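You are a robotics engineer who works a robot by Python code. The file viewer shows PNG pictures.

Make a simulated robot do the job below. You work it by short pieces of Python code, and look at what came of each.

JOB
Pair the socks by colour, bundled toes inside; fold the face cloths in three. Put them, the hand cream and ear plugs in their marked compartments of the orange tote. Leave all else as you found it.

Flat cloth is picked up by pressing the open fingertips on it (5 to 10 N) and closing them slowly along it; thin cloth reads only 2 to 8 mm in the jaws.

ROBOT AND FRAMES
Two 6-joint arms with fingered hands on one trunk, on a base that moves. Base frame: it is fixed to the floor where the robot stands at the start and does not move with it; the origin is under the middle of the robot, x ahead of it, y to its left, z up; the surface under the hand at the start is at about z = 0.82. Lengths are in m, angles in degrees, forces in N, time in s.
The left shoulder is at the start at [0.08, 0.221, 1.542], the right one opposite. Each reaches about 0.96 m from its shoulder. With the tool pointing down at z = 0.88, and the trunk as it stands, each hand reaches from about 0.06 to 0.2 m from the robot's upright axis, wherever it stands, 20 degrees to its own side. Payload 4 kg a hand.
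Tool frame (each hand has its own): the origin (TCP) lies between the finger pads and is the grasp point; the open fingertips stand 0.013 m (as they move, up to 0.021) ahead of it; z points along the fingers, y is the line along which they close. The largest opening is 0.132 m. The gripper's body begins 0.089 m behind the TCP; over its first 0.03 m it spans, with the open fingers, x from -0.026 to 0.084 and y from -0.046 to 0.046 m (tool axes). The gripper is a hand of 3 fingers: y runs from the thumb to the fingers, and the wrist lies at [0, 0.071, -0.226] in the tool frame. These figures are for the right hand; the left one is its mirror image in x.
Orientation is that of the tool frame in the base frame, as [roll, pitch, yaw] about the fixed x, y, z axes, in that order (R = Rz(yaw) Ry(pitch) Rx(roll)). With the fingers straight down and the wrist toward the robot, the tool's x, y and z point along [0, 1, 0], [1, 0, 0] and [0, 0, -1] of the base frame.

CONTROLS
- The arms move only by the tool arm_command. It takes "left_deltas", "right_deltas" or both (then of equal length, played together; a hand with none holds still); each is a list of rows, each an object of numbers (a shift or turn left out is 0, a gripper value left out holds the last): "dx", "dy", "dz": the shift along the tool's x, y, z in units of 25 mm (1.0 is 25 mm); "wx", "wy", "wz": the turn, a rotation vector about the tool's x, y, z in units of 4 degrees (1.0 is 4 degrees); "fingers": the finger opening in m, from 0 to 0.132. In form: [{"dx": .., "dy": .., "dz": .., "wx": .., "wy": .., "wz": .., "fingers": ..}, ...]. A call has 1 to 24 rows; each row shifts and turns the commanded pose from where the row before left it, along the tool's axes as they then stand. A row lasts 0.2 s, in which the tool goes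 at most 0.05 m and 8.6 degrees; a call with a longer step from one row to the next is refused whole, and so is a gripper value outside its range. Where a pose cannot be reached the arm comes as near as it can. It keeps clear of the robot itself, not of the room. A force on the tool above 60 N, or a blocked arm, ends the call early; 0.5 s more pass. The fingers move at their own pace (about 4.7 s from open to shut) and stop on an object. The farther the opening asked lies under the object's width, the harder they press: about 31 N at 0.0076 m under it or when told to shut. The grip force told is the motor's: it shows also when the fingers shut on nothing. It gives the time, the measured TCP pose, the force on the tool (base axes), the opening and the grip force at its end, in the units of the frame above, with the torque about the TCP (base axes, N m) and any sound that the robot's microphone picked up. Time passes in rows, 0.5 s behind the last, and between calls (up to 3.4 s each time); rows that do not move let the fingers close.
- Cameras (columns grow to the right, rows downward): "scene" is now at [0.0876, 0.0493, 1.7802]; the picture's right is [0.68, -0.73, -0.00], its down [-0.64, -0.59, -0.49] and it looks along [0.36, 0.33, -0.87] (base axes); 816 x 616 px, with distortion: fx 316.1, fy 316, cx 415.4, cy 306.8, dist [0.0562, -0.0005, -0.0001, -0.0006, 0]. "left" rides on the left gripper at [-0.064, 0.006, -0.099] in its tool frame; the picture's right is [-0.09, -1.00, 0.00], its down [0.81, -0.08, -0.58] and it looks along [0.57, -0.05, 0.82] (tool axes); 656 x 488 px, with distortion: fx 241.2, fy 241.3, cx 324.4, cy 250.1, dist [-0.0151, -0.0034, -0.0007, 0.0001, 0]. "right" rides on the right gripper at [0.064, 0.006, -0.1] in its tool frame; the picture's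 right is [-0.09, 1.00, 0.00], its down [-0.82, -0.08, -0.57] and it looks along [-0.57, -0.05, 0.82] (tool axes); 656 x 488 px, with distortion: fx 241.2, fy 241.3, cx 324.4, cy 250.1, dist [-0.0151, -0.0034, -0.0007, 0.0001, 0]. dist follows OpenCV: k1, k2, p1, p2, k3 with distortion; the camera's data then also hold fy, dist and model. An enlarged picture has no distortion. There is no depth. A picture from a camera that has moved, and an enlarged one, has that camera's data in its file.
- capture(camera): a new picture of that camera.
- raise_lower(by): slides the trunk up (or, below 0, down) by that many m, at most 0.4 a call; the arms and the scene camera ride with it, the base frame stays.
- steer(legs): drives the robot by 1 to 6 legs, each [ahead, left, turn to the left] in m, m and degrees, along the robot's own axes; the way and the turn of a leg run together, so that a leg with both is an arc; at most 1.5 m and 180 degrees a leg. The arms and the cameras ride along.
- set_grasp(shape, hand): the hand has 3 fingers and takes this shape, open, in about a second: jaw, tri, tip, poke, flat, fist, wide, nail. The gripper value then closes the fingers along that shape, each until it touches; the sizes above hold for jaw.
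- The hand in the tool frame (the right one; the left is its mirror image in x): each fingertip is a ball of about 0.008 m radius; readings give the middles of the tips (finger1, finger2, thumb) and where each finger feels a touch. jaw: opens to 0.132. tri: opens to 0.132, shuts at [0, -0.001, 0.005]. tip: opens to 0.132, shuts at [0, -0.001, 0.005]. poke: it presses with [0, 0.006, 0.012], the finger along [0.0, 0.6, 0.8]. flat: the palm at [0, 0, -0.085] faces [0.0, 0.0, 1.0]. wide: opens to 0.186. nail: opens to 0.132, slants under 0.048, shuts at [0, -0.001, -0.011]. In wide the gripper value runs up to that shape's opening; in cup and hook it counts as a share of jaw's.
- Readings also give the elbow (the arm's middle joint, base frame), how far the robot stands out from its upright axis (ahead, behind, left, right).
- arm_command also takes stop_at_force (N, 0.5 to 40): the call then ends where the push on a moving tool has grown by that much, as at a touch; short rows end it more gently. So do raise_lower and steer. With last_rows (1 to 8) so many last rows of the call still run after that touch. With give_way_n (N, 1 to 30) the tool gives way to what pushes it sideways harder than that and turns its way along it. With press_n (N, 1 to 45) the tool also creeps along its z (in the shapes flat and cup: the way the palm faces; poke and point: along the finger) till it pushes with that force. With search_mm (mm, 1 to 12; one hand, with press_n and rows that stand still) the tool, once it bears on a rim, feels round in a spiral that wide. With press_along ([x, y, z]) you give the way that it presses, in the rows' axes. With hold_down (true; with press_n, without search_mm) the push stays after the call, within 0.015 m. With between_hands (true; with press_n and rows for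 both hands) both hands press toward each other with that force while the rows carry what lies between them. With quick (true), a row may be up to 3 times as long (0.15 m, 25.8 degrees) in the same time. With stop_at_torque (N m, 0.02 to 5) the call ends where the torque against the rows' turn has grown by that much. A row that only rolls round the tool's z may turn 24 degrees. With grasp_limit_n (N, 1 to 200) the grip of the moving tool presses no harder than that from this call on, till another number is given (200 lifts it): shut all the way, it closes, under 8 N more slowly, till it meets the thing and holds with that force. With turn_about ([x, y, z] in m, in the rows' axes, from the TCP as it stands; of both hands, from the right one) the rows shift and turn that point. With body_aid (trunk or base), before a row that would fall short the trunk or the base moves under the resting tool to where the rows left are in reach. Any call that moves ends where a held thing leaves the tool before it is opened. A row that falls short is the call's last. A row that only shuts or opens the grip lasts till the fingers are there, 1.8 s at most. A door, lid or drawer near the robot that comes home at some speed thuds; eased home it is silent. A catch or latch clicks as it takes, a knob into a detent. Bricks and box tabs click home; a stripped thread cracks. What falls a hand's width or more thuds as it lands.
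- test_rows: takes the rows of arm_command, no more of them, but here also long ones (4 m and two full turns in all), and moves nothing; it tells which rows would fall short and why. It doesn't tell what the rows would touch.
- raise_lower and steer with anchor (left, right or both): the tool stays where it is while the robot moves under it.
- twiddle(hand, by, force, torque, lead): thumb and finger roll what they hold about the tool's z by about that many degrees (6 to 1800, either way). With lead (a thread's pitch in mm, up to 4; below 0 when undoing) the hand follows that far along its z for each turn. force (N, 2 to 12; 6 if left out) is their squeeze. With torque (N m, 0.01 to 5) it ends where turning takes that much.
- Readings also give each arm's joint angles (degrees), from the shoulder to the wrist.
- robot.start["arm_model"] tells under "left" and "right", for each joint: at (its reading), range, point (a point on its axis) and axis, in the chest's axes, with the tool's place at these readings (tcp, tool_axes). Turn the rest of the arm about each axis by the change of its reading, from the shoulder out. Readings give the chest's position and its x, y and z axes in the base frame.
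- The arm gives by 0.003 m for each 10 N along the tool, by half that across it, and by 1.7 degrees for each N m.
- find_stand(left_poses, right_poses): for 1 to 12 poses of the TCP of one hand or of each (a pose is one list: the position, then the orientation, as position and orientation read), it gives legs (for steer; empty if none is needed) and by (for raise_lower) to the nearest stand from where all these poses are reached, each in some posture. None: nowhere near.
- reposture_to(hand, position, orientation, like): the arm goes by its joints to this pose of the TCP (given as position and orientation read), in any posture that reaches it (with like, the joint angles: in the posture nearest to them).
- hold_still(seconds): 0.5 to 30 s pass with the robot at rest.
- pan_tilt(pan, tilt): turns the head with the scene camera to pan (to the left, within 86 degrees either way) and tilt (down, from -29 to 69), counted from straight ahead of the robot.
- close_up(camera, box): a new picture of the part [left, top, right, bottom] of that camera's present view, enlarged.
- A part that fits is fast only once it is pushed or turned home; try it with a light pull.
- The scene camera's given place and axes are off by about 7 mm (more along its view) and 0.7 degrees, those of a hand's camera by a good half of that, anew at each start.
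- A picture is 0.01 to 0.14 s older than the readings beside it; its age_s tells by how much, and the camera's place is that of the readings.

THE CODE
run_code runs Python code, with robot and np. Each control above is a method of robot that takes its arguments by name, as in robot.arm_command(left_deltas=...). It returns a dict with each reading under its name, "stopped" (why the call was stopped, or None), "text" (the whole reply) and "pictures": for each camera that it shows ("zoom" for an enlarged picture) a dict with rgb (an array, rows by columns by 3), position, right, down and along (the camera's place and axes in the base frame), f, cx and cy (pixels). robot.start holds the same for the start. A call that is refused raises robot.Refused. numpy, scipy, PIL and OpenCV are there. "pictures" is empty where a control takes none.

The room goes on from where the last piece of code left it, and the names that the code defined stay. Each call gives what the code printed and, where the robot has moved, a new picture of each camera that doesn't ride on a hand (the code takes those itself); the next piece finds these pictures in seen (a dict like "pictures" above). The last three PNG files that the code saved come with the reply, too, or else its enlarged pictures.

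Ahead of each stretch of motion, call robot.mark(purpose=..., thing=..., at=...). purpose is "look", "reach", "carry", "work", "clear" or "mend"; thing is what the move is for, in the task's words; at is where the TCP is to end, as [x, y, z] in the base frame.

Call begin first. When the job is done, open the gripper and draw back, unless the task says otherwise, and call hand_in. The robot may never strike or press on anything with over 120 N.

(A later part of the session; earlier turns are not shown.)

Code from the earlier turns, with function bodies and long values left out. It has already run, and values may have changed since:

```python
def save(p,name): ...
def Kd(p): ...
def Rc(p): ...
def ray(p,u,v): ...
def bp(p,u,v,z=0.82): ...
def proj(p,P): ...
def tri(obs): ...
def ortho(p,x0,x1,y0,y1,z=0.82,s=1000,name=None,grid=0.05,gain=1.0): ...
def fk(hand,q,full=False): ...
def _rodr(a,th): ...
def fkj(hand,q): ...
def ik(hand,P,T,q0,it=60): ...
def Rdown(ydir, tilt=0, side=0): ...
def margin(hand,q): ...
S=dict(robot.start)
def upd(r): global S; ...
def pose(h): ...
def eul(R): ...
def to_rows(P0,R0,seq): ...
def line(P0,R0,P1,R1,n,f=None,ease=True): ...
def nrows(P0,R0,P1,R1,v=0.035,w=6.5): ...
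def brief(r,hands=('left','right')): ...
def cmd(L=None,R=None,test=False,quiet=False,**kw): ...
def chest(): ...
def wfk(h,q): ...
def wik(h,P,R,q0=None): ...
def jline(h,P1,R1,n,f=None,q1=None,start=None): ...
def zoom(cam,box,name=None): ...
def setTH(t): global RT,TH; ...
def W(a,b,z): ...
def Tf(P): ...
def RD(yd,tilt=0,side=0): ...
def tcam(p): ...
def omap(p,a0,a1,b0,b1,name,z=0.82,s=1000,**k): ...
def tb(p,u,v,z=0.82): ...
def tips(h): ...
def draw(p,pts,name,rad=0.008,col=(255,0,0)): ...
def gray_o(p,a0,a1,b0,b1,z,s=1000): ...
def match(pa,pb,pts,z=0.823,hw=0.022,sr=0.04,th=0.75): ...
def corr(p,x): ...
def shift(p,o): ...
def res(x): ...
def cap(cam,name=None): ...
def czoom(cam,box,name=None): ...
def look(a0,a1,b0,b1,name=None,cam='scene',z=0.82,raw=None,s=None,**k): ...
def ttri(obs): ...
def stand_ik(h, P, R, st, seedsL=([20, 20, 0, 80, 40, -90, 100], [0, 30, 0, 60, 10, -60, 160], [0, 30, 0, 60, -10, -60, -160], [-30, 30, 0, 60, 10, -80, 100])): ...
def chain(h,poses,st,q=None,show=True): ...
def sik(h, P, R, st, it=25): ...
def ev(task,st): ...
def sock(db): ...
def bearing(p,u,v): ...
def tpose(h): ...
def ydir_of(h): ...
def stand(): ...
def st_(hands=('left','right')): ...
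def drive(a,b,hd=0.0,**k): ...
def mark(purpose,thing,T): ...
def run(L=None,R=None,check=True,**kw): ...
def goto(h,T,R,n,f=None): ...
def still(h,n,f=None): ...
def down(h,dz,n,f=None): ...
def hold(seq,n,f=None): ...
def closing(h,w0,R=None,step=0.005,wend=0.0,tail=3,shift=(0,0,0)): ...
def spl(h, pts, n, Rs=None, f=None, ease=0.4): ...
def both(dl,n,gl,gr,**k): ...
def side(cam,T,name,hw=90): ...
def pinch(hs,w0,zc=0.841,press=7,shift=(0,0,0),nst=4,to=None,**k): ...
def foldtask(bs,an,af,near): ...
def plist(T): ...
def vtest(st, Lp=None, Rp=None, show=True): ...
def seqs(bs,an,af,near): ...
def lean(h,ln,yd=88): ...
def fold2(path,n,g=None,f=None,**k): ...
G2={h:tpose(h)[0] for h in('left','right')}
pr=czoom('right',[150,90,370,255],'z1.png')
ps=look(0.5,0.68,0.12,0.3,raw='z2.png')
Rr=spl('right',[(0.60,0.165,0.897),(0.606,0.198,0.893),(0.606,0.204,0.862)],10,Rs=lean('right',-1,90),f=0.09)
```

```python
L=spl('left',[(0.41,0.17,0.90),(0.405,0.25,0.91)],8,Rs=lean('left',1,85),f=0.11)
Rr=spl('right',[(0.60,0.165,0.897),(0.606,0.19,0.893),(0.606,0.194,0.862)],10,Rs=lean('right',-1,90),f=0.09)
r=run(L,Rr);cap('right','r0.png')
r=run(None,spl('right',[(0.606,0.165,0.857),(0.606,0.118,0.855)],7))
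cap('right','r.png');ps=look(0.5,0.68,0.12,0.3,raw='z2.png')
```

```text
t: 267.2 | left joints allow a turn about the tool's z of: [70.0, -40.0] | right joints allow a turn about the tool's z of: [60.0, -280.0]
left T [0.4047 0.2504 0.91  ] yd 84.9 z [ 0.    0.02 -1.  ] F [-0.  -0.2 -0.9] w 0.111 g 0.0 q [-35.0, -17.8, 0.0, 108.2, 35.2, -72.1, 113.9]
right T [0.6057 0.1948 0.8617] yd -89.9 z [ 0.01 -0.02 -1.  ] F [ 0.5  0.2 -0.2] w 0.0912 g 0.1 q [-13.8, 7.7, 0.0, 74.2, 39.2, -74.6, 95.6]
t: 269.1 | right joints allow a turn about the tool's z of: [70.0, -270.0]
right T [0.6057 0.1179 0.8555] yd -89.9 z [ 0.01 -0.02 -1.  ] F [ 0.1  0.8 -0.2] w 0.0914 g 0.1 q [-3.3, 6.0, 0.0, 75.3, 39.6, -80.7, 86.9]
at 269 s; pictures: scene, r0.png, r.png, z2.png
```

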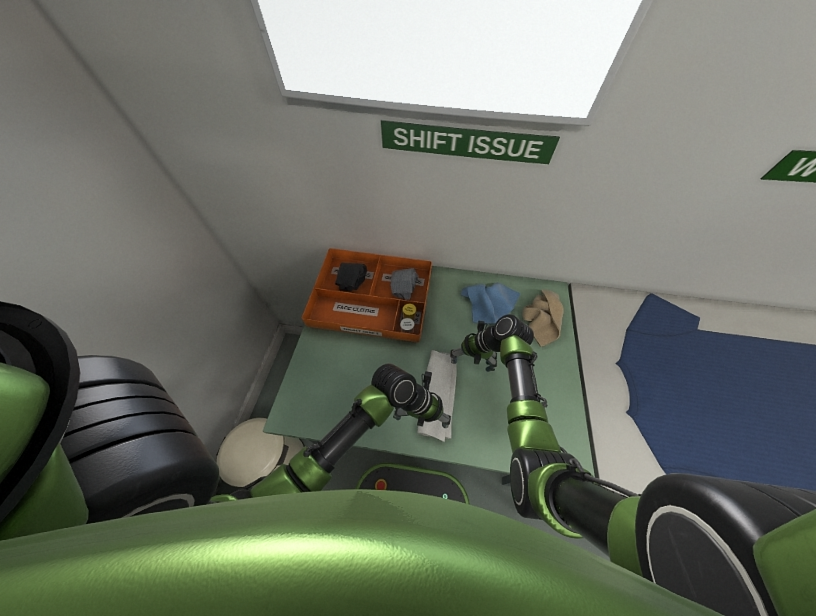

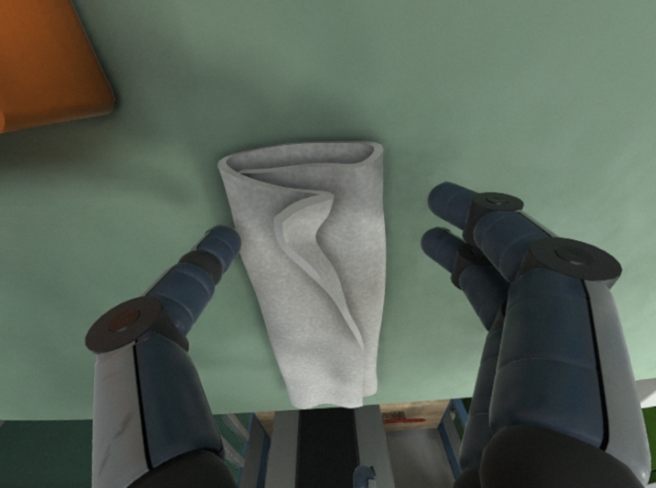

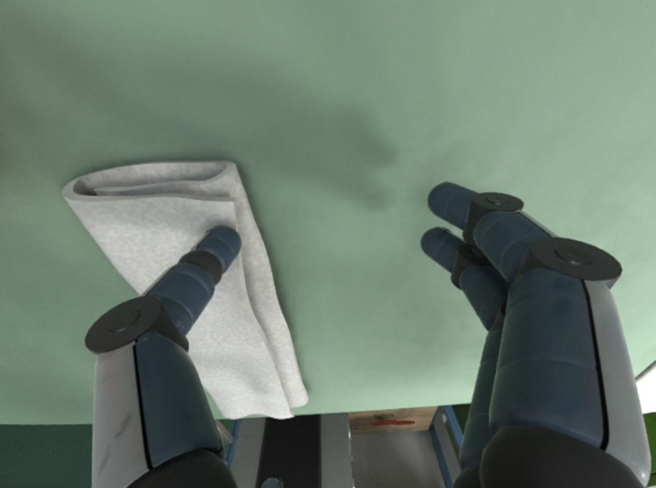

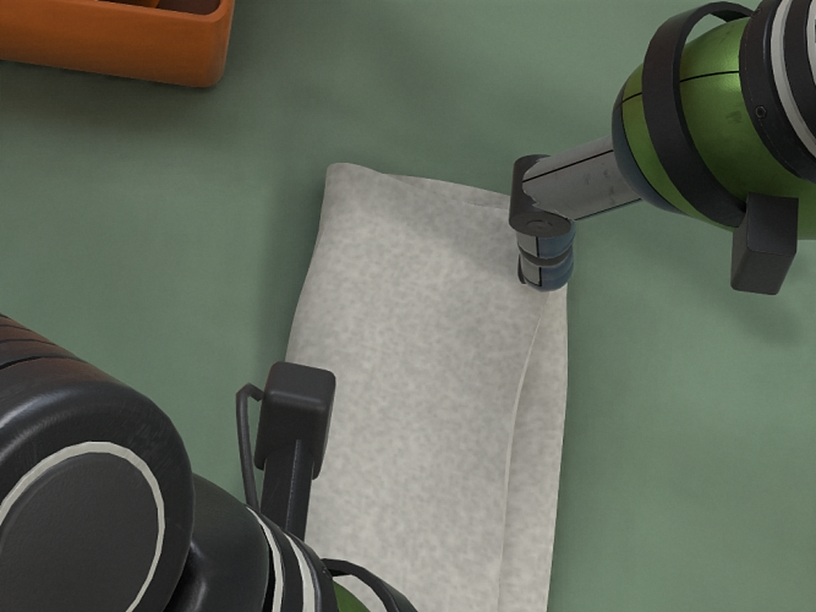

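```python
mark('reach','pale face cloth',(0.505,0.206,0.835))
Rr=spl('right',[(0.605,0.10,0.885),(0.58,-0.05,0.93)],10,Rs=RD(-100,1))
L=still('left',3)+spl('left',[(0.48,0.215,0.90),(0.505,0.206,0.875)],8,Rs=RD(86,0.7),f=0.112)
r=run(L,Rr)
p=cap('left');draw(p,[np.r_[t[:2],0.828] for t in tips('left')],'l.png')
omap(p,0.34,0.68,0.1,0.32,'o1.png',z=0.83,s=2500)
```

```text
t: 271.8 | left joints allow a turn about the tool's z of: [80.0, -40.0] | right joints allow a turn about the tool's z of: [80.0, -20.0]
left T [0.5046 0.2063 0.875 ] yd 85.8 z [-0.    0.01 -1.  ] F [ 0.2 -0.  -0.4] w 0.1131 g 0.1 q [-31.6, -1.0, 0.0, 86.6, 37.2, -69.7, 108.8]
right T [ 0.58   -0.051   0.9304] yd -100.2 z [-0.   -0.02 -1.  ] F [-0.1  1.2 -0.3] w 0.0914 g 0.0 q [21.1, 2.3, 0.0, 92.4, 38.7, -100.1, 84.6]
at 272 s; pictures: scene, l.png, o1.png
```

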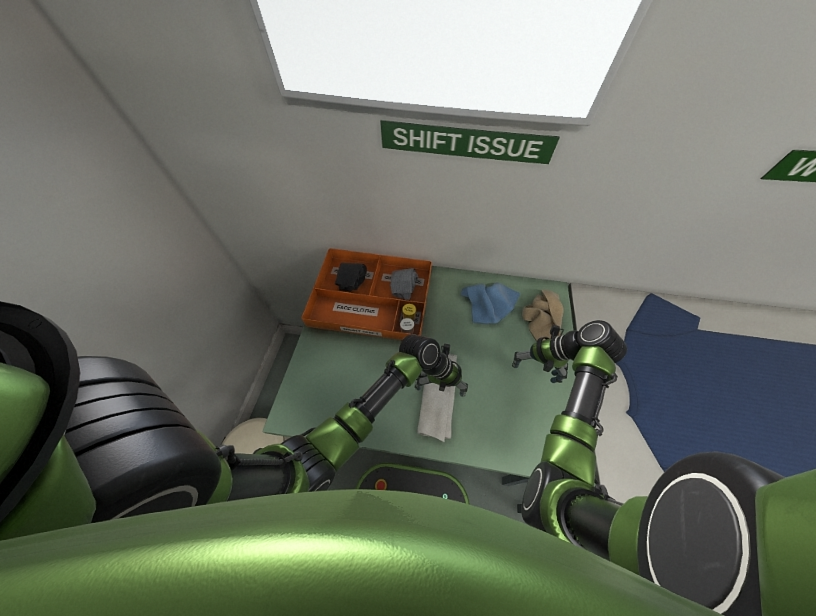

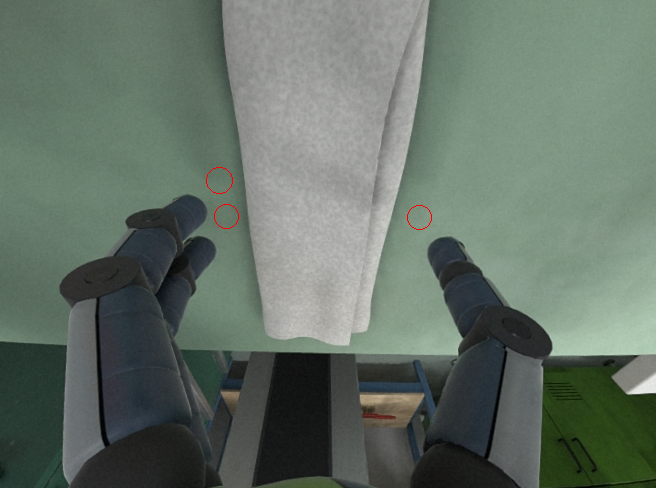

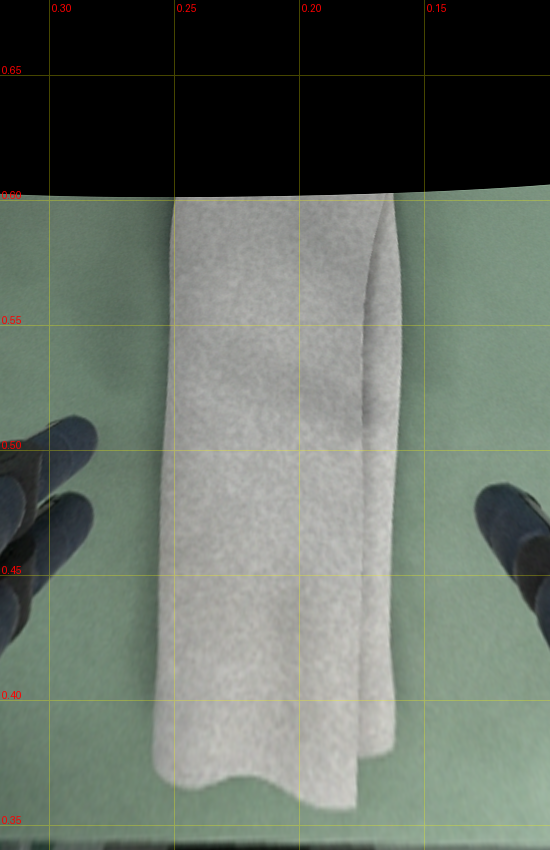

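```python
L=spl('left',[(0.504,0.207,0.8345)],4)
L=hold(L,1)+[(L[-1][0],L[-1][1],0.04)]*2
r=run(L,grasp_limit_n=12)
cap('left','l0.png')
mark('carry','pale face cloth',(0.728,0.528,0.86))
r=run(spl('left',[(0.504,0.208,0.875)],5))
cap('left','l.png');cap('right','r.png')
```

```text
t: 275.2 | left_mean force: [0.16, -0.35, -0.33] | right_mean force: [-0.22, 1.13, -0.33] | left joints allow a turn about the tool's z of: [300.0, -50.0]
left T [0.5047 0.2072 0.835 ] yd 85.8 z [-0.    0.01 -1.  ] F [ 0.  -0.2 -0.1] w 0.029 g 1.5 q [-31.4, 0.5, 0.0, 78.0, 39.1, -64.2, 103.9]
t: 276.8 | left joints allow a turn about the tool's z of: [80.0, -50.0]
left T [0.5037 0.2076 0.8747] yd 85.9 z [-0.    0.01 -1.  ] F [ 0.2 -0.1 -1.3] w 0.0264 g 0.9 q [-31.4, -1.2, 0.0, 86.8, 37.3, -69.7, 108.6]
at 277 s; pictures: scene, l0.png, l.png, r.png
```

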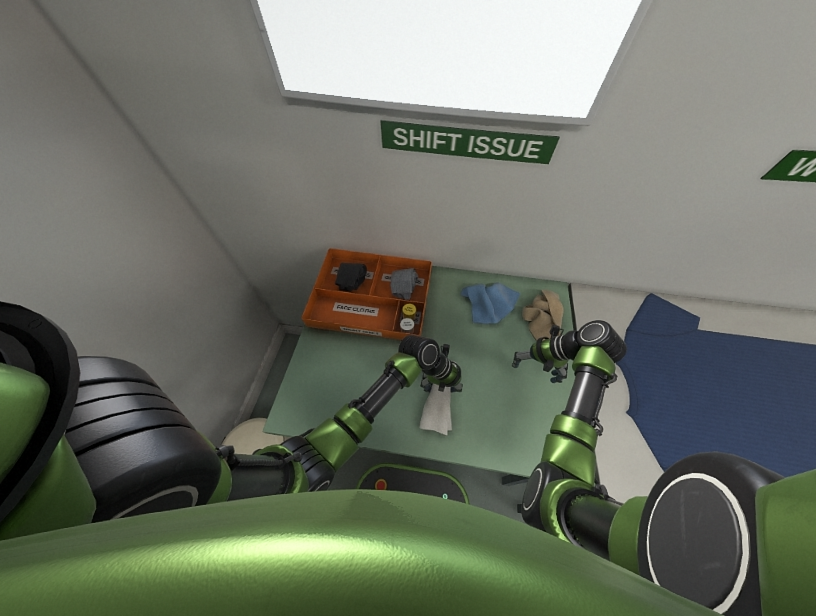

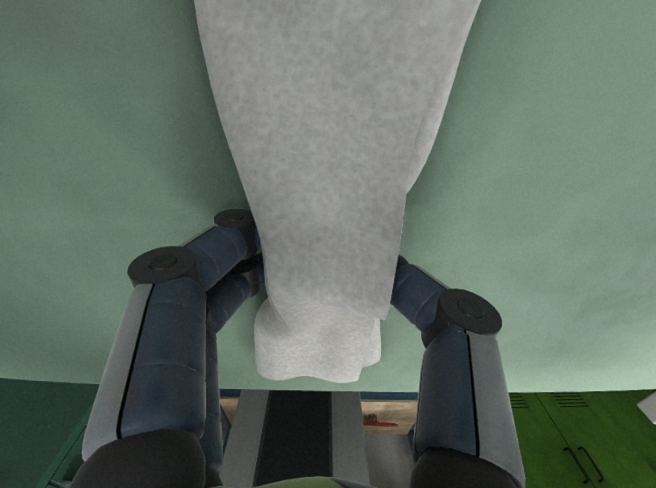

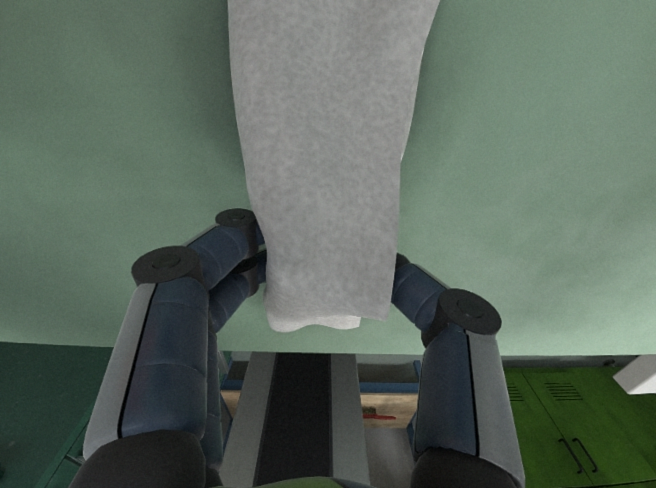

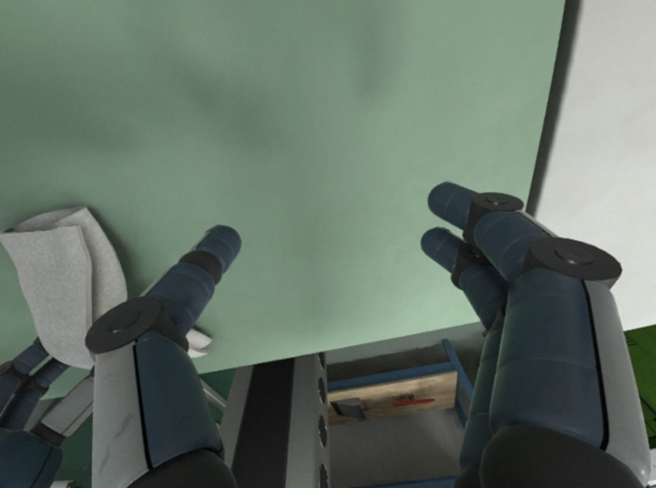

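```python
r=run(spl('left',[(0.505,0.21,0.925),(0.52,0.235,0.965)],9,Rs=[RD(88,0.7),RD(100,0.7)]))
cap('left','l.png');side('right',(0.52,0.235,0.93),'z2.png',hw=150);look(0.38,0.68,0.1,0.38,raw='z1.png')
```

```text
t: 279.1 | left joints allow a turn about the tool's z of: [60.0, -30.0]
left T [0.5196 0.2352 0.9652] yd 100.0 z [ 0.    0.01 -1.  ] F [ 0.2 -0.4 -1.3] w 0.0264 g 0.8 q [-28.1, -4.3, 0.0, 105.2, 30.8, -76.2, 126.8]
at 280 s; pictures: scene, l.png, z2.png, z1.png
```

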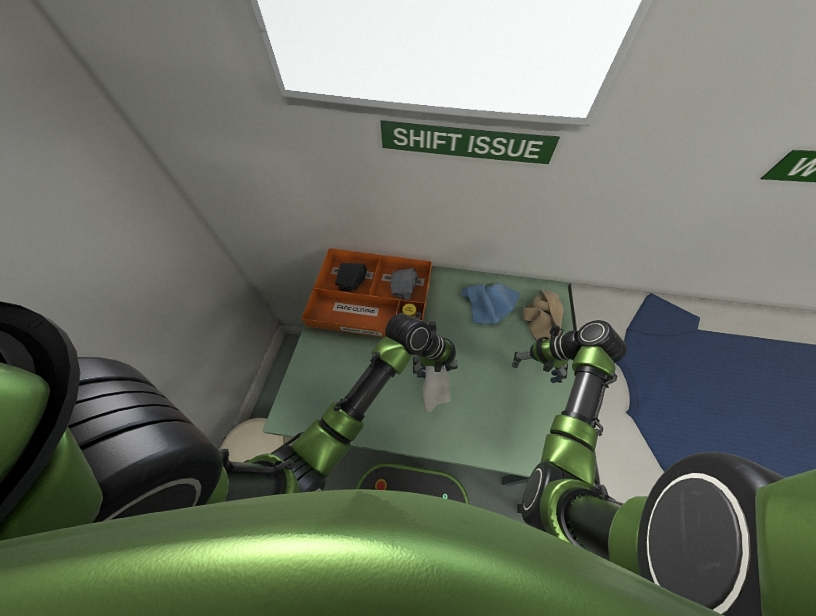

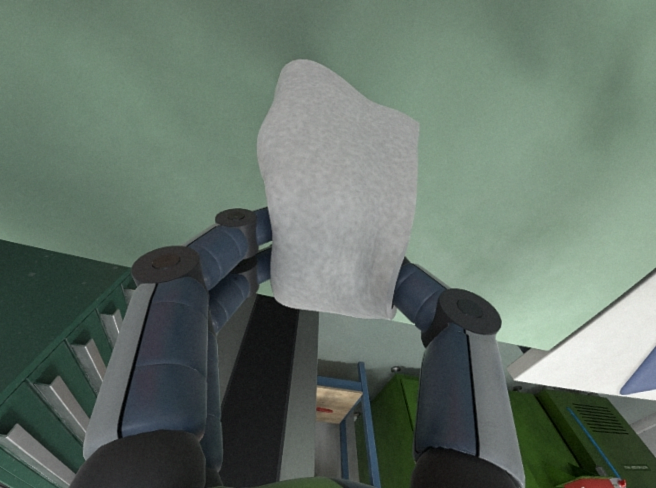

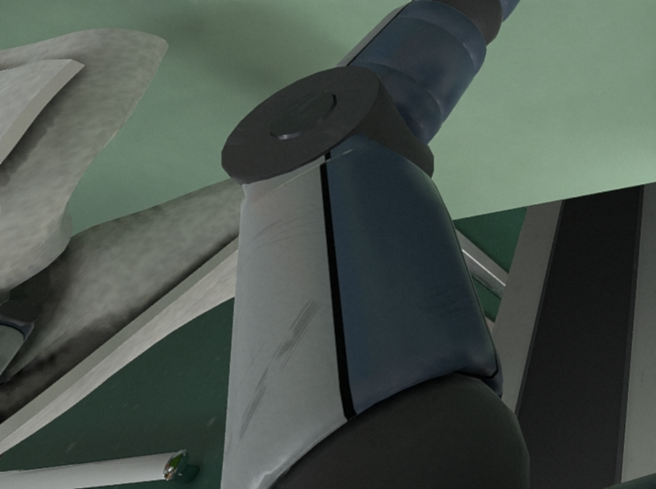

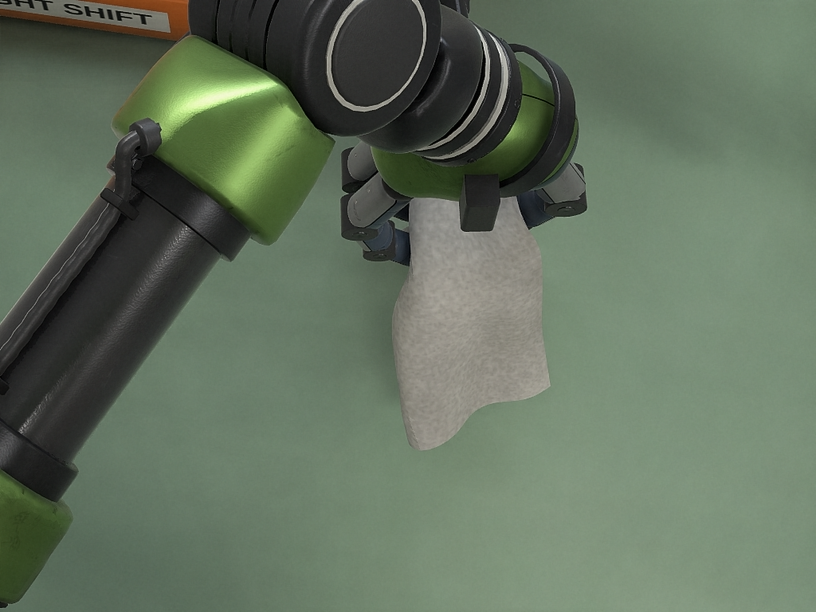

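```python
pr=cap('right','r.png');pl=cap('left');ps=look(0.38,0.68,0.1,0.38)
print(tpose('left')[0])
def on_sphere(p,u,v,C,rad):
    w=Tf(ray(p,u,v));o=Tf(p['position']);d=o-np.array(C);b=d@w;c=d@d-rad**2
    return [(o+w*(-b+s*np.sqrt(max(0,b*b-c)))).round(3) for s in(-1,1)]
C=tpose('left')[0]+np.array([0,0,0.012])
print('far end',on_sphere(pl,355,100,C,0.128),'near end',on_sphere(ps,485,410,C,0.128))
```

```text
[0.51962944 0.23517599 0.9652    ]
far end [array([0.586, 0.253, 1.085]), array([0.582, 0.229, 0.865])] near end [array([0.411, 0.214, 1.041]), array([0.456, 0.205, 0.87 ])]
at 280 s; pictures: r.png
```

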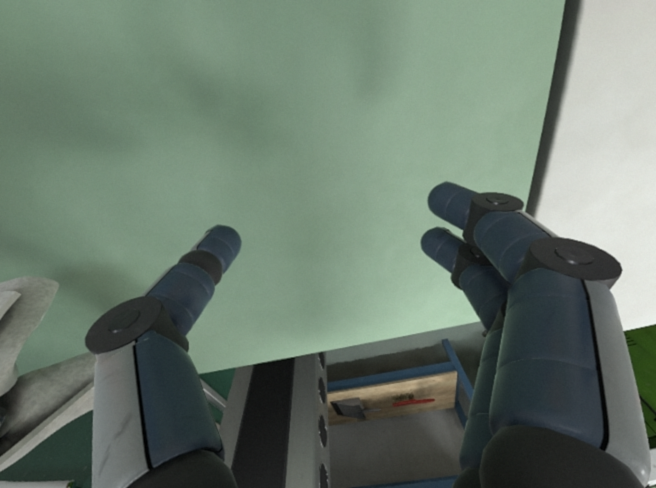

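```python
for yd in(172,175,177):print(yd,[np.round(sik('left',(0.731,0.5285,z),Rdown(yd),stand())[1]) for z in(1.0,0.86)])
L=spl('left',[(0.55,0.30,1.0),(0.65,0.45,1.005),(0.731,0.5285,0.99)],19,Rs=[RD(118,0.7),RD(152,0.7),RD(175,0.7)])
r=run(L)
cap('left','l.png');ps=look(0.64,0.84,0.36,0.70,raw='z1.png')
```

```text
172 [array([  9.,  15.,   0.,  88.,  12., -64., 162.]), array([  9.,  17.,   0.,  60.,  17., -40., 154.])]
175 [array([  8.,  14.,   0.,  88.,  10., -64., 165.]), array([  8.,  17.,   0.,  61.,  14., -39., 159.])]
177 [array([  8.,  14.,   0.,  88.,   8., -63., 168.]), array([  8.,  17.,   0.,  61.,  11., -39., 163.])]
t: 284.0 | left joints allow a turn about the tool's z of: [110.0, 0.0]
left T [0.7306 0.5298 0.99  ] yd 175.2 z [-0.02  0.   -1.  ] F [-0.1 -1.3 -0.6] w 0.0264 g 0.6 q [7.9, 14.4, 0.0, 86.9, 9.0, -63.1, 165.6]
at 285 s; pictures: scene, l.png, z1.png
```

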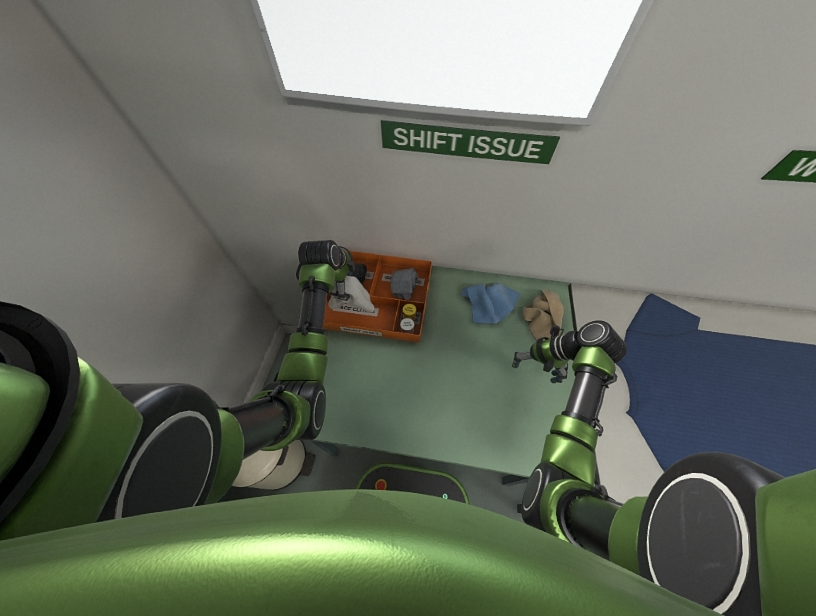

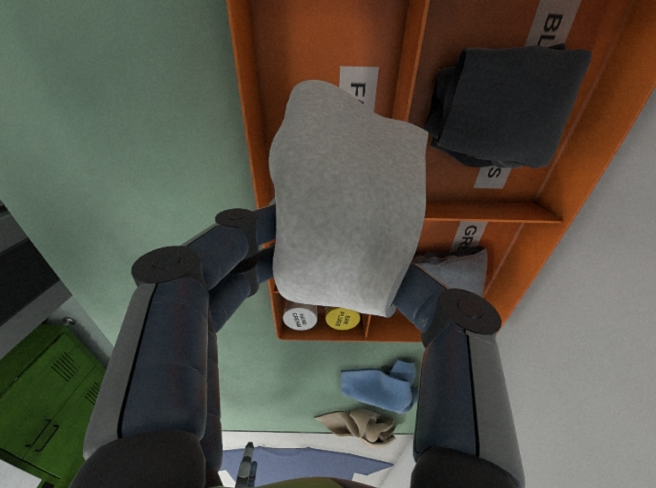

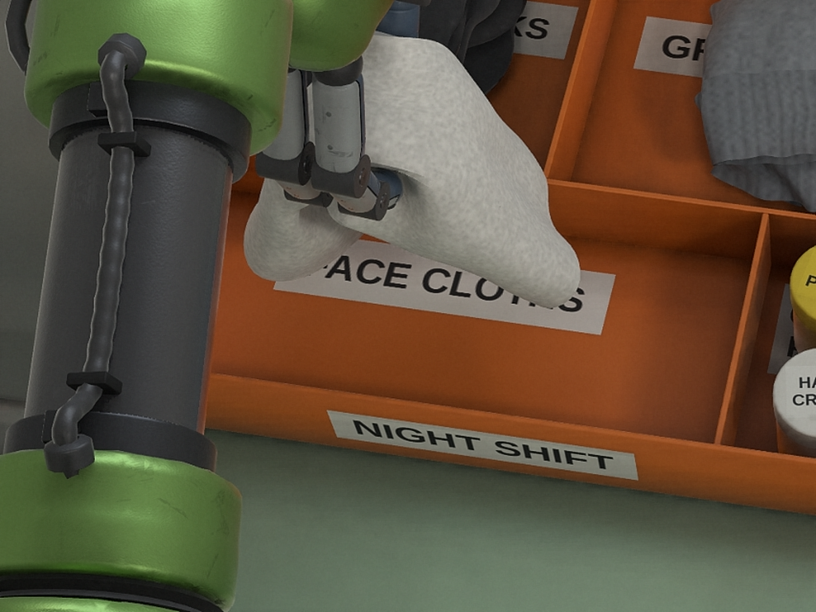

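```python
r=run(spl('left',[(0.72,0.5285,0.955),(0.719,0.5285,0.925),(0.721,0.5285,0.90)],10,Rs=RD(177,0.7)))
cap('left','l.png');ps=look(0.64,0.84,0.36,0.70,raw='z1.png')
```

```text
t: 287.4 | left joints allow a turn about the tool's z of: [130.0, 0.0]
left T [0.7208 0.5284 0.8993] yd 177.0 z [-0.01 -0.   -1.  ] F [ 0.1 -1.1 -0.3] w 0.0264 g 0.1 q [7.8, 13.3, 0.0, 73.2, 9.7, -47.9, 165.0]
at 288 s; pictures: scene, l.png, z1.png
```

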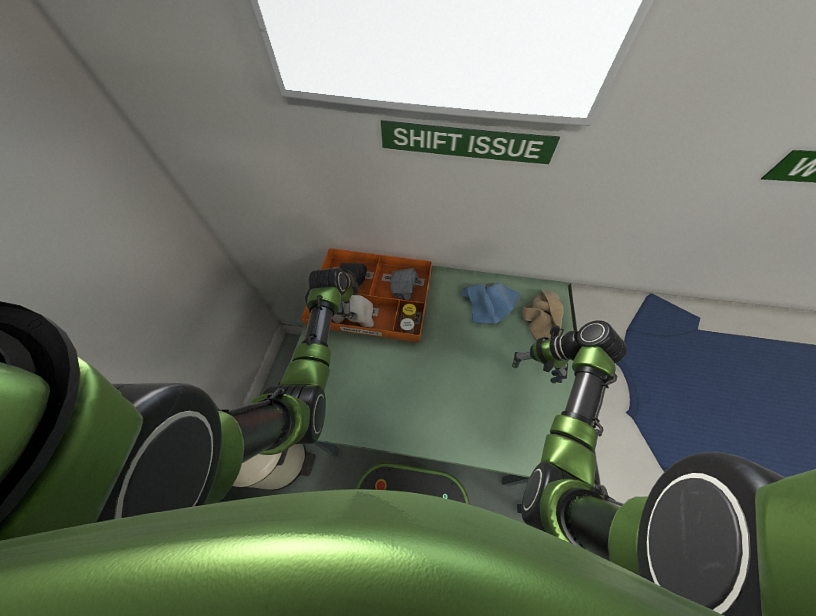

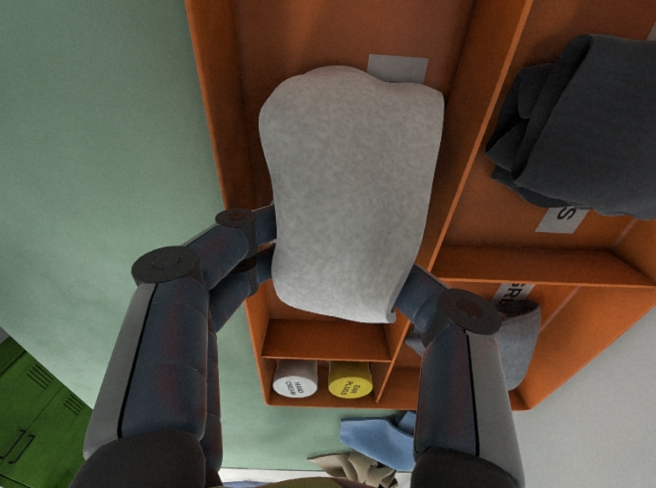

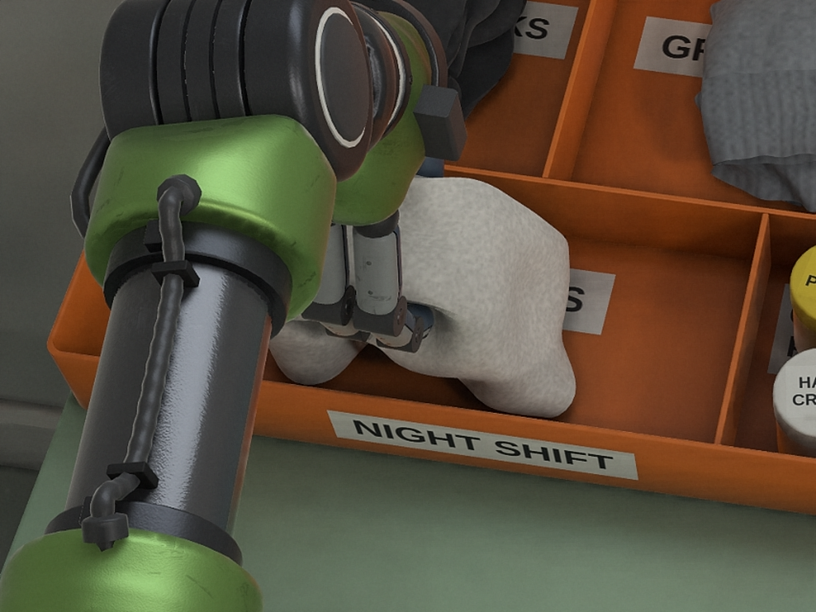

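```python
mark('mend','pale face cloth',(0.55,0.50,0.862))
r=run(spl('left',[(0.719,0.53,0.96),(0.70,0.535,1.0),(0.61,0.555,0.995),(0.55,0.57,0.94)],15,Rs=RD(175,0.7)))
cap('left','l0.png')
r=run(spl('left',[(0.55,0.555,0.915),(0.55,0.525,0.888),(0.55,0.497,0.86)],9))
cap('left','l.png');ps=look(0.45,0.67,0.34,0.70,raw='z1.png')
```

```text
t: 291.0 | left joints allow a turn about the tool's z of: [90.0, -10.0]
left T [0.5498 0.5695 0.9409] yd 175.2 z [-0.02  0.   -1.  ] F [-0.  -0.6 -0.5] w 0.0264 g 0.9 q [20.1, -11.2, 0.0, 107.9, 17.7, -61.4, 151.2]
t: 294.0 | left joints allow a turn about the tool's z of: [130.0, 0.0]
left T [0.55   0.4971 0.8606] yd 175.2 z [-0.02  0.01 -1.  ] F [-0.3 -0.8  0.4] w 0.0262 g 1.0 q [6.5, -12.4, 0.0, 95.4, 10.1, -44.9, 163.5]
at 294 s; pictures: scene, l0.png, l.png, z1.png
```

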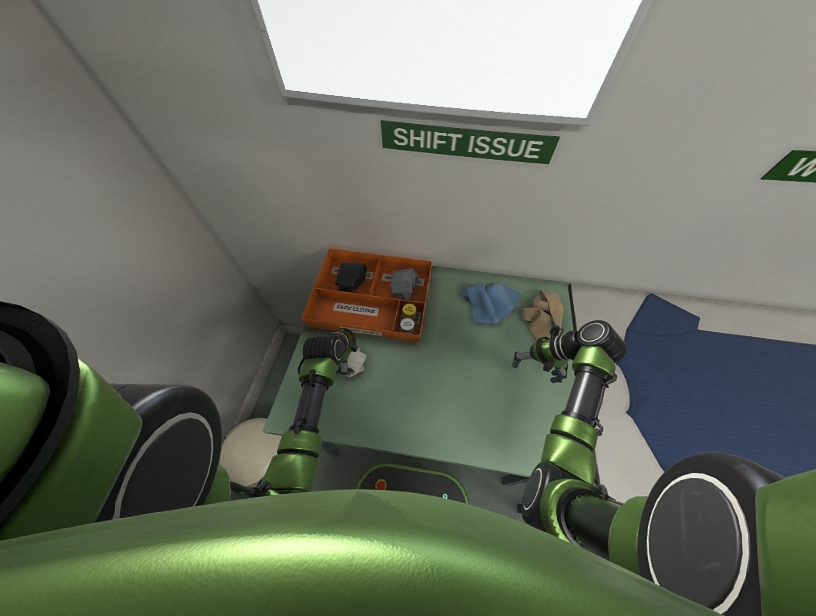

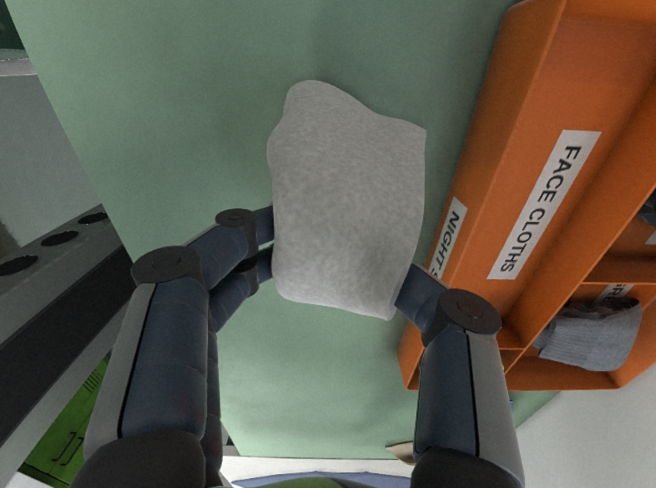

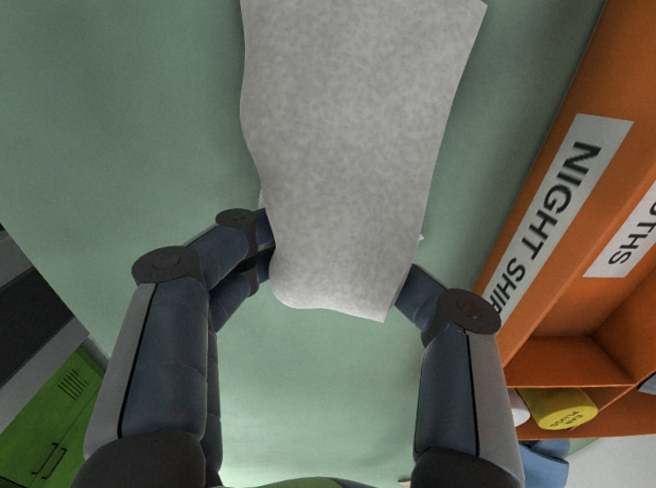

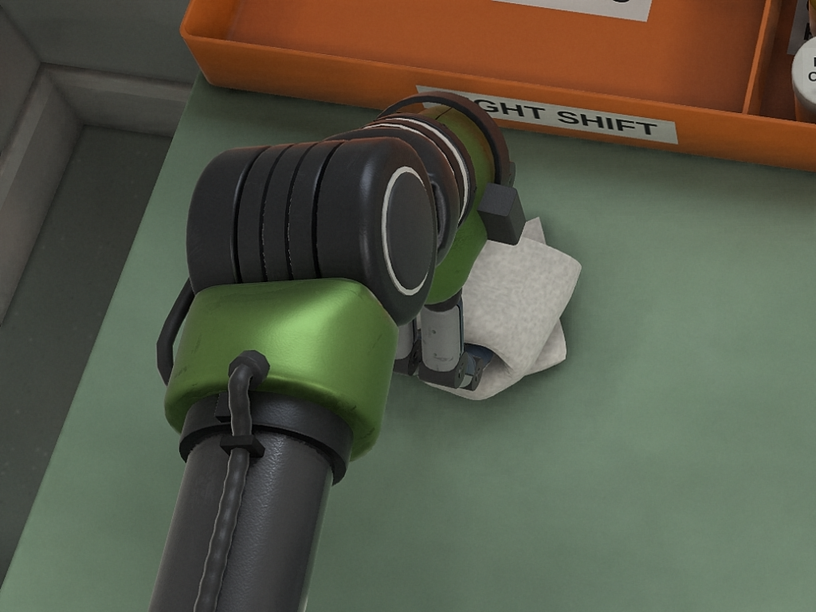

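```python
P1,R1=pose('left')
r=run([(P1,R1,0.118)]*2)
r=run(spl('left',[(0.552,0.505,0.882),(0.558,0.55,0.89),(0.56,0.578,0.885)],7,Rs=RD(177,0.7)))
p=cap('left');draw(p,[np.r_[t[:2],0.828] for t in tips('left')],'l.png')
omap(p,0.46,0.66,0.40,0.68,'o1.png',z=0.832,s=3000,grid=0.02);ps=look(0.45,0.67,0.34,0.70,raw='z1.png')
```

```text
t: 295.2 | left_mean force: [0.1, -0.74, -0.11] | right_mean force: [-0.29, 1.07, -0.44] | left joints allow a turn about the tool's z of: [130.0, 0.0]
left T [0.5497 0.4971 0.8602] yd 175.2 z [-0.02  0.   -1.  ] F [-0.1 -0.8 -0.2] w 0.1171 g 0.1 q [6.6, -12.5, 0.0, 95.4, 10.2, -44.8, 163.4]
t: 297.1 | left joints allow a turn about the tool's z of: [110.0, -10.0]
left T [0.5609 0.5779 0.885 ] yd 176.7 z [-0.01 -0.   -1.  ] F [-0.  -0.9 -0.4] w 0.1171 g 0.1 q [20.9, -8.9, 0.0, 96.3, 19.7, -52.2, 148.5]
at 297 s; pictures: scene, l.png, o1.png, z1.png
```

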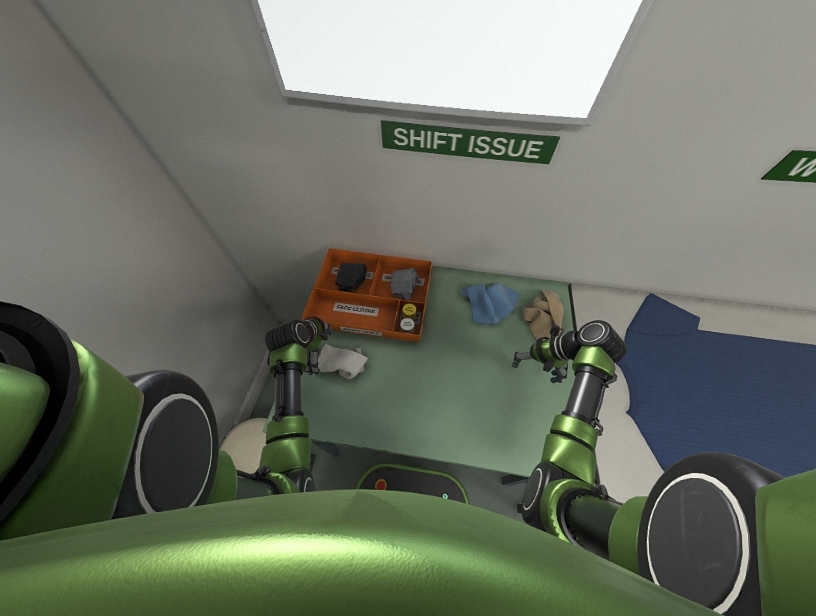

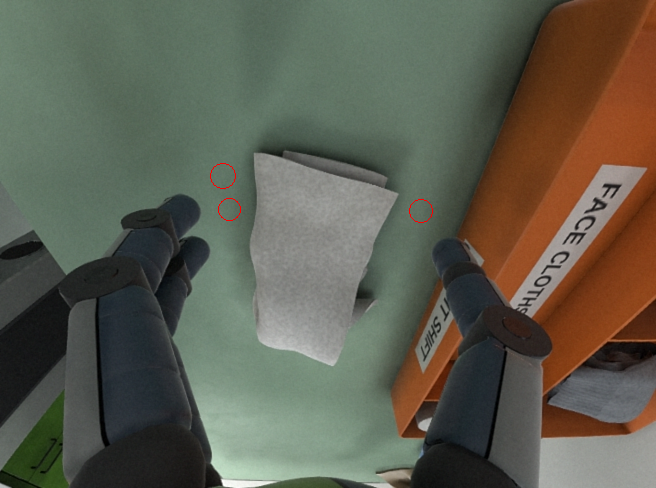

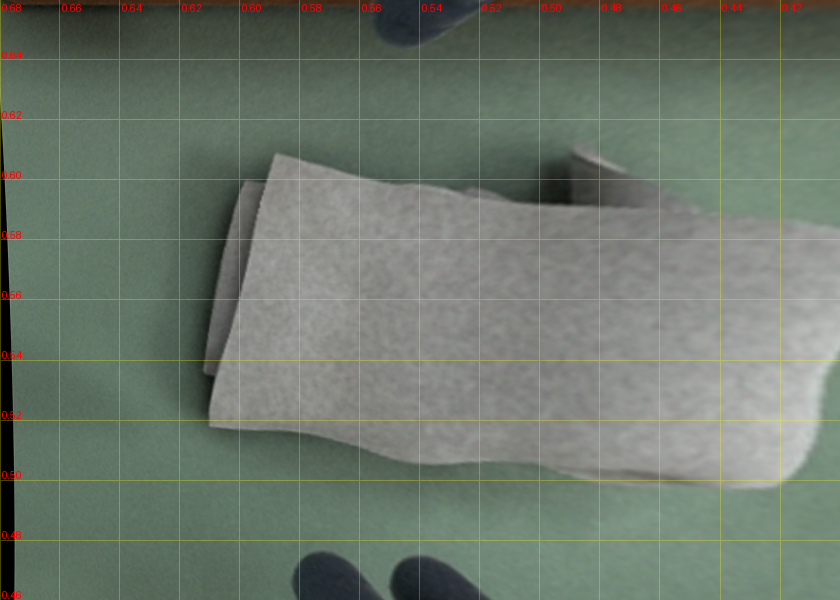

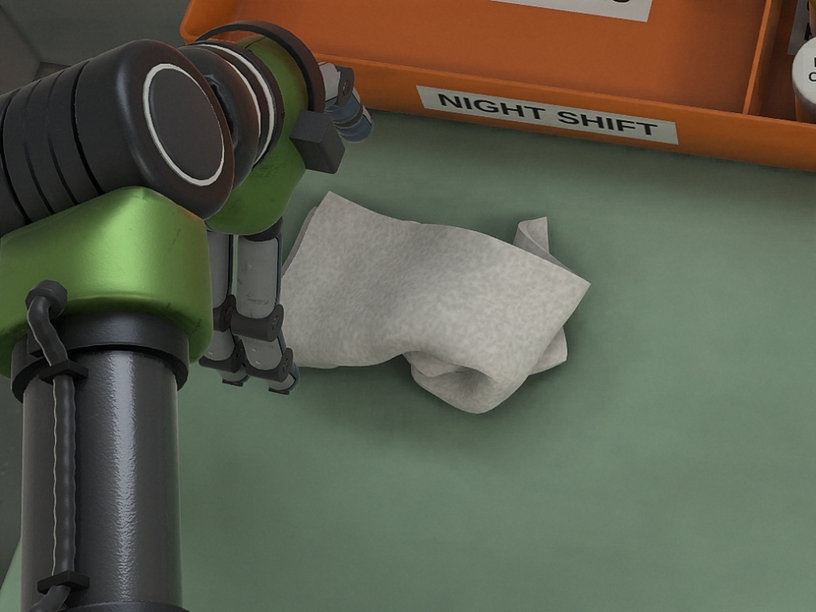

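```python
mark('reach','pale face cloth',(0.556,0.564,0.835))
L=spl('left',[(0.557,0.566,0.86),(0.556,0.564,0.8345)],6,Rs=RD(169,0.7),f=0.112)
L=hold(L,1)+[(L[-1][0],L[-1][1],0.0)]*2
r=run(L,grasp_limit_n=12)
cap('left','l0.png');print(S['left_fingertips'])
mark('carry','pale face cloth',(0.73,0.62,0.865))
r=run(spl('left',[(0.555,0.555,0.88),(0.553,0.535,0.94)],7))
cap('left','l.png');ps=look(0.45,0.67,0.34,0.70,raw='z1.png')
```

```text
t: 304.0 | left_mean force: [0.63, -0.61, 1.32] | left_touch: [-, -, [0.0013, -0.0199, 0.0149]] | right_mean force: [-0.31, 1.04, -0.44] | left joints allow a turn about the tool's z of: [330.0, -20.0]
left T [0.5559 0.5637 0.8352] yd 168.9 z [-0.02  0.   -1.  ] F [ 0.9 -0.6  2. ] w 0.0051 g 12.0 q [20.0, -7.8, 0.0, 86.8, 26.5, -47.3, 136.0]
[[-0.0114, 0.0051, 0.0053], [0.0121, 0.0067, 0.0061], [0.0001, -0.0184, 0.0053]]
t: 305.9 | left joints allow a turn about the tool's z of: [90.0, -10.0]
left T [0.5523 0.5355 0.9391] yd 169.0 z [-0.02  0.01 -1.  ] F [-0.  -0.9 -1.3] w 0.0051 g 12.0 q [15.1, -12.0, 0.0, 108.3, 18.5, -61.5, 149.7]
at 306 s; pictures: scene, l0.png, l.png, z1.png
```

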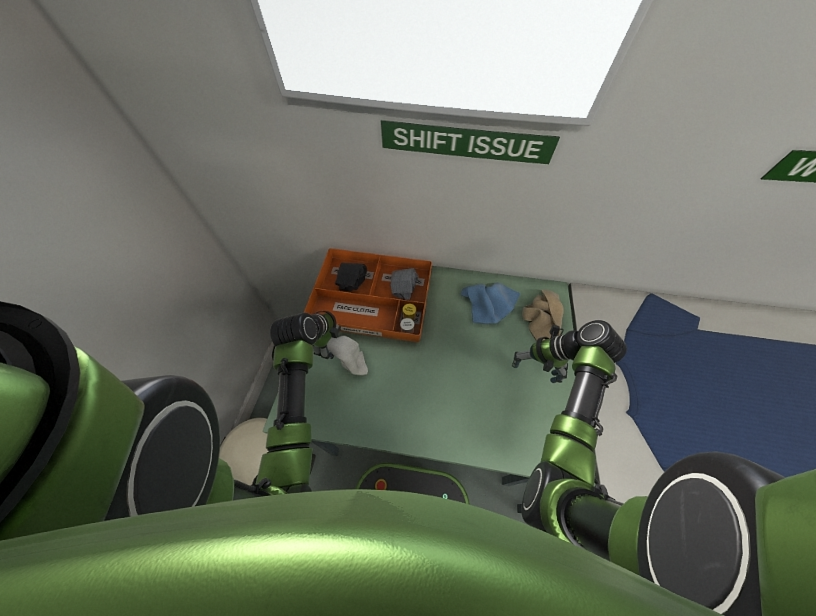

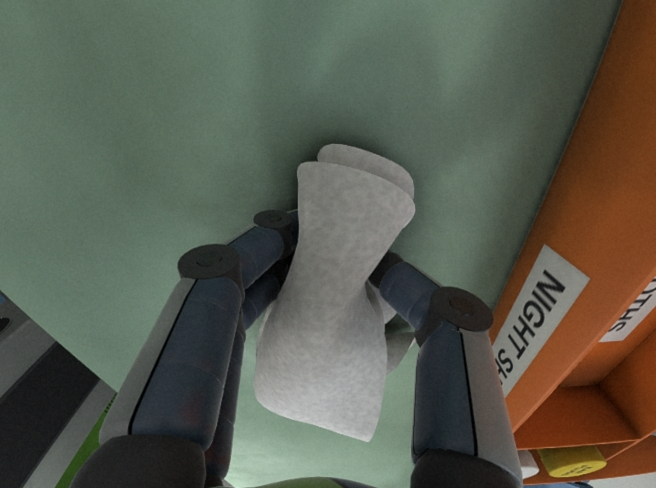

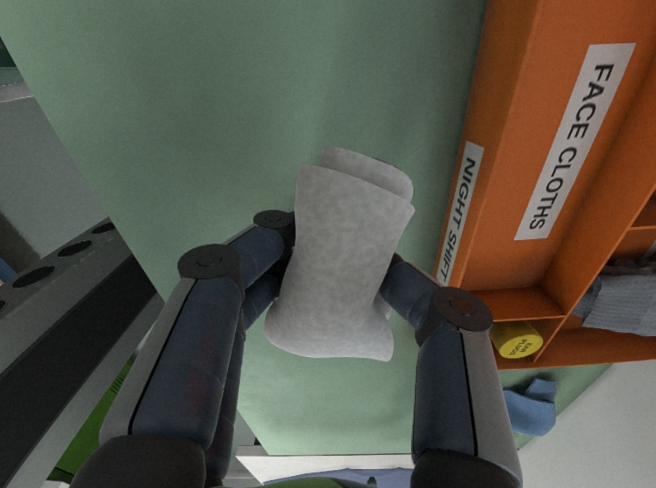

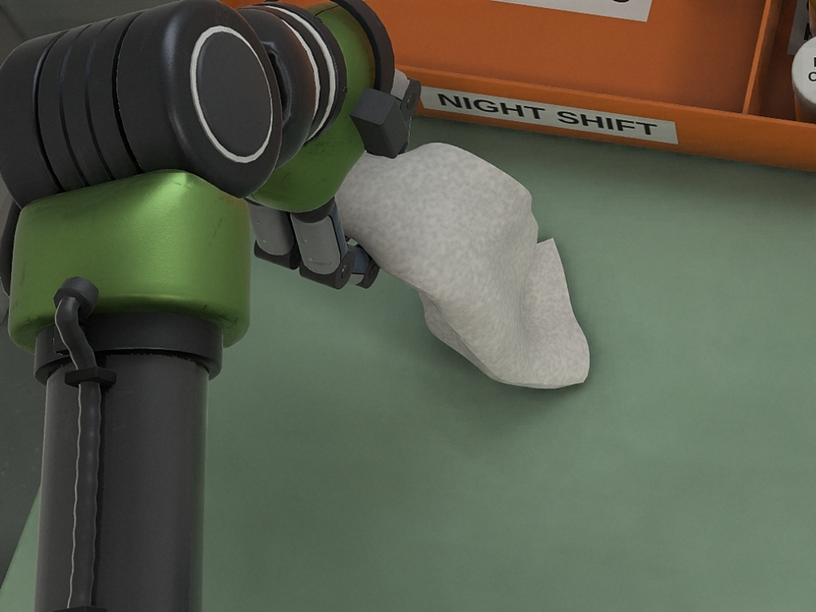

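```python
L=spl('left',[(0.552,0.535,1.02),(0.56,0.555,1.105)],11,Rs=RD(176,0.7))
Rr=spl('right',[(0.47,-0.09,0.955)],8,Rs=RD(-120,1))
r=run(L,Rr)
ps=look(0.45,0.67,0.34,0.70,z=0.93,raw='z1.png');cap('left','l.png')
```

```text
t: 308.5 | left joints allow a turn about the tool's z of: [60.0, -10.0] | right joints allow a turn about the tool's z of: [70.0, -20.0]
left T [0.5593 0.5548 1.1047] yd 176.0 z [-0.01  0.   -1.  ] F [-0.  -1.  -0.9] w 0.0051 g 12.2 q [16.8, -4.1, 0.0, 129.5, 13.1, -88.1, 162.8]
right T [ 0.471  -0.0896  0.9558] yd -120.0 z [-0.01 -0.01 -1.  ] F [ 0.5  0.2 -0.8] w 0.0914 g 0.0 q [35.9, -12.8, 0.0, 111.8, 39.6, -100.5, 91.4]
at 310 s; pictures: scene, z1.png, l.png
```

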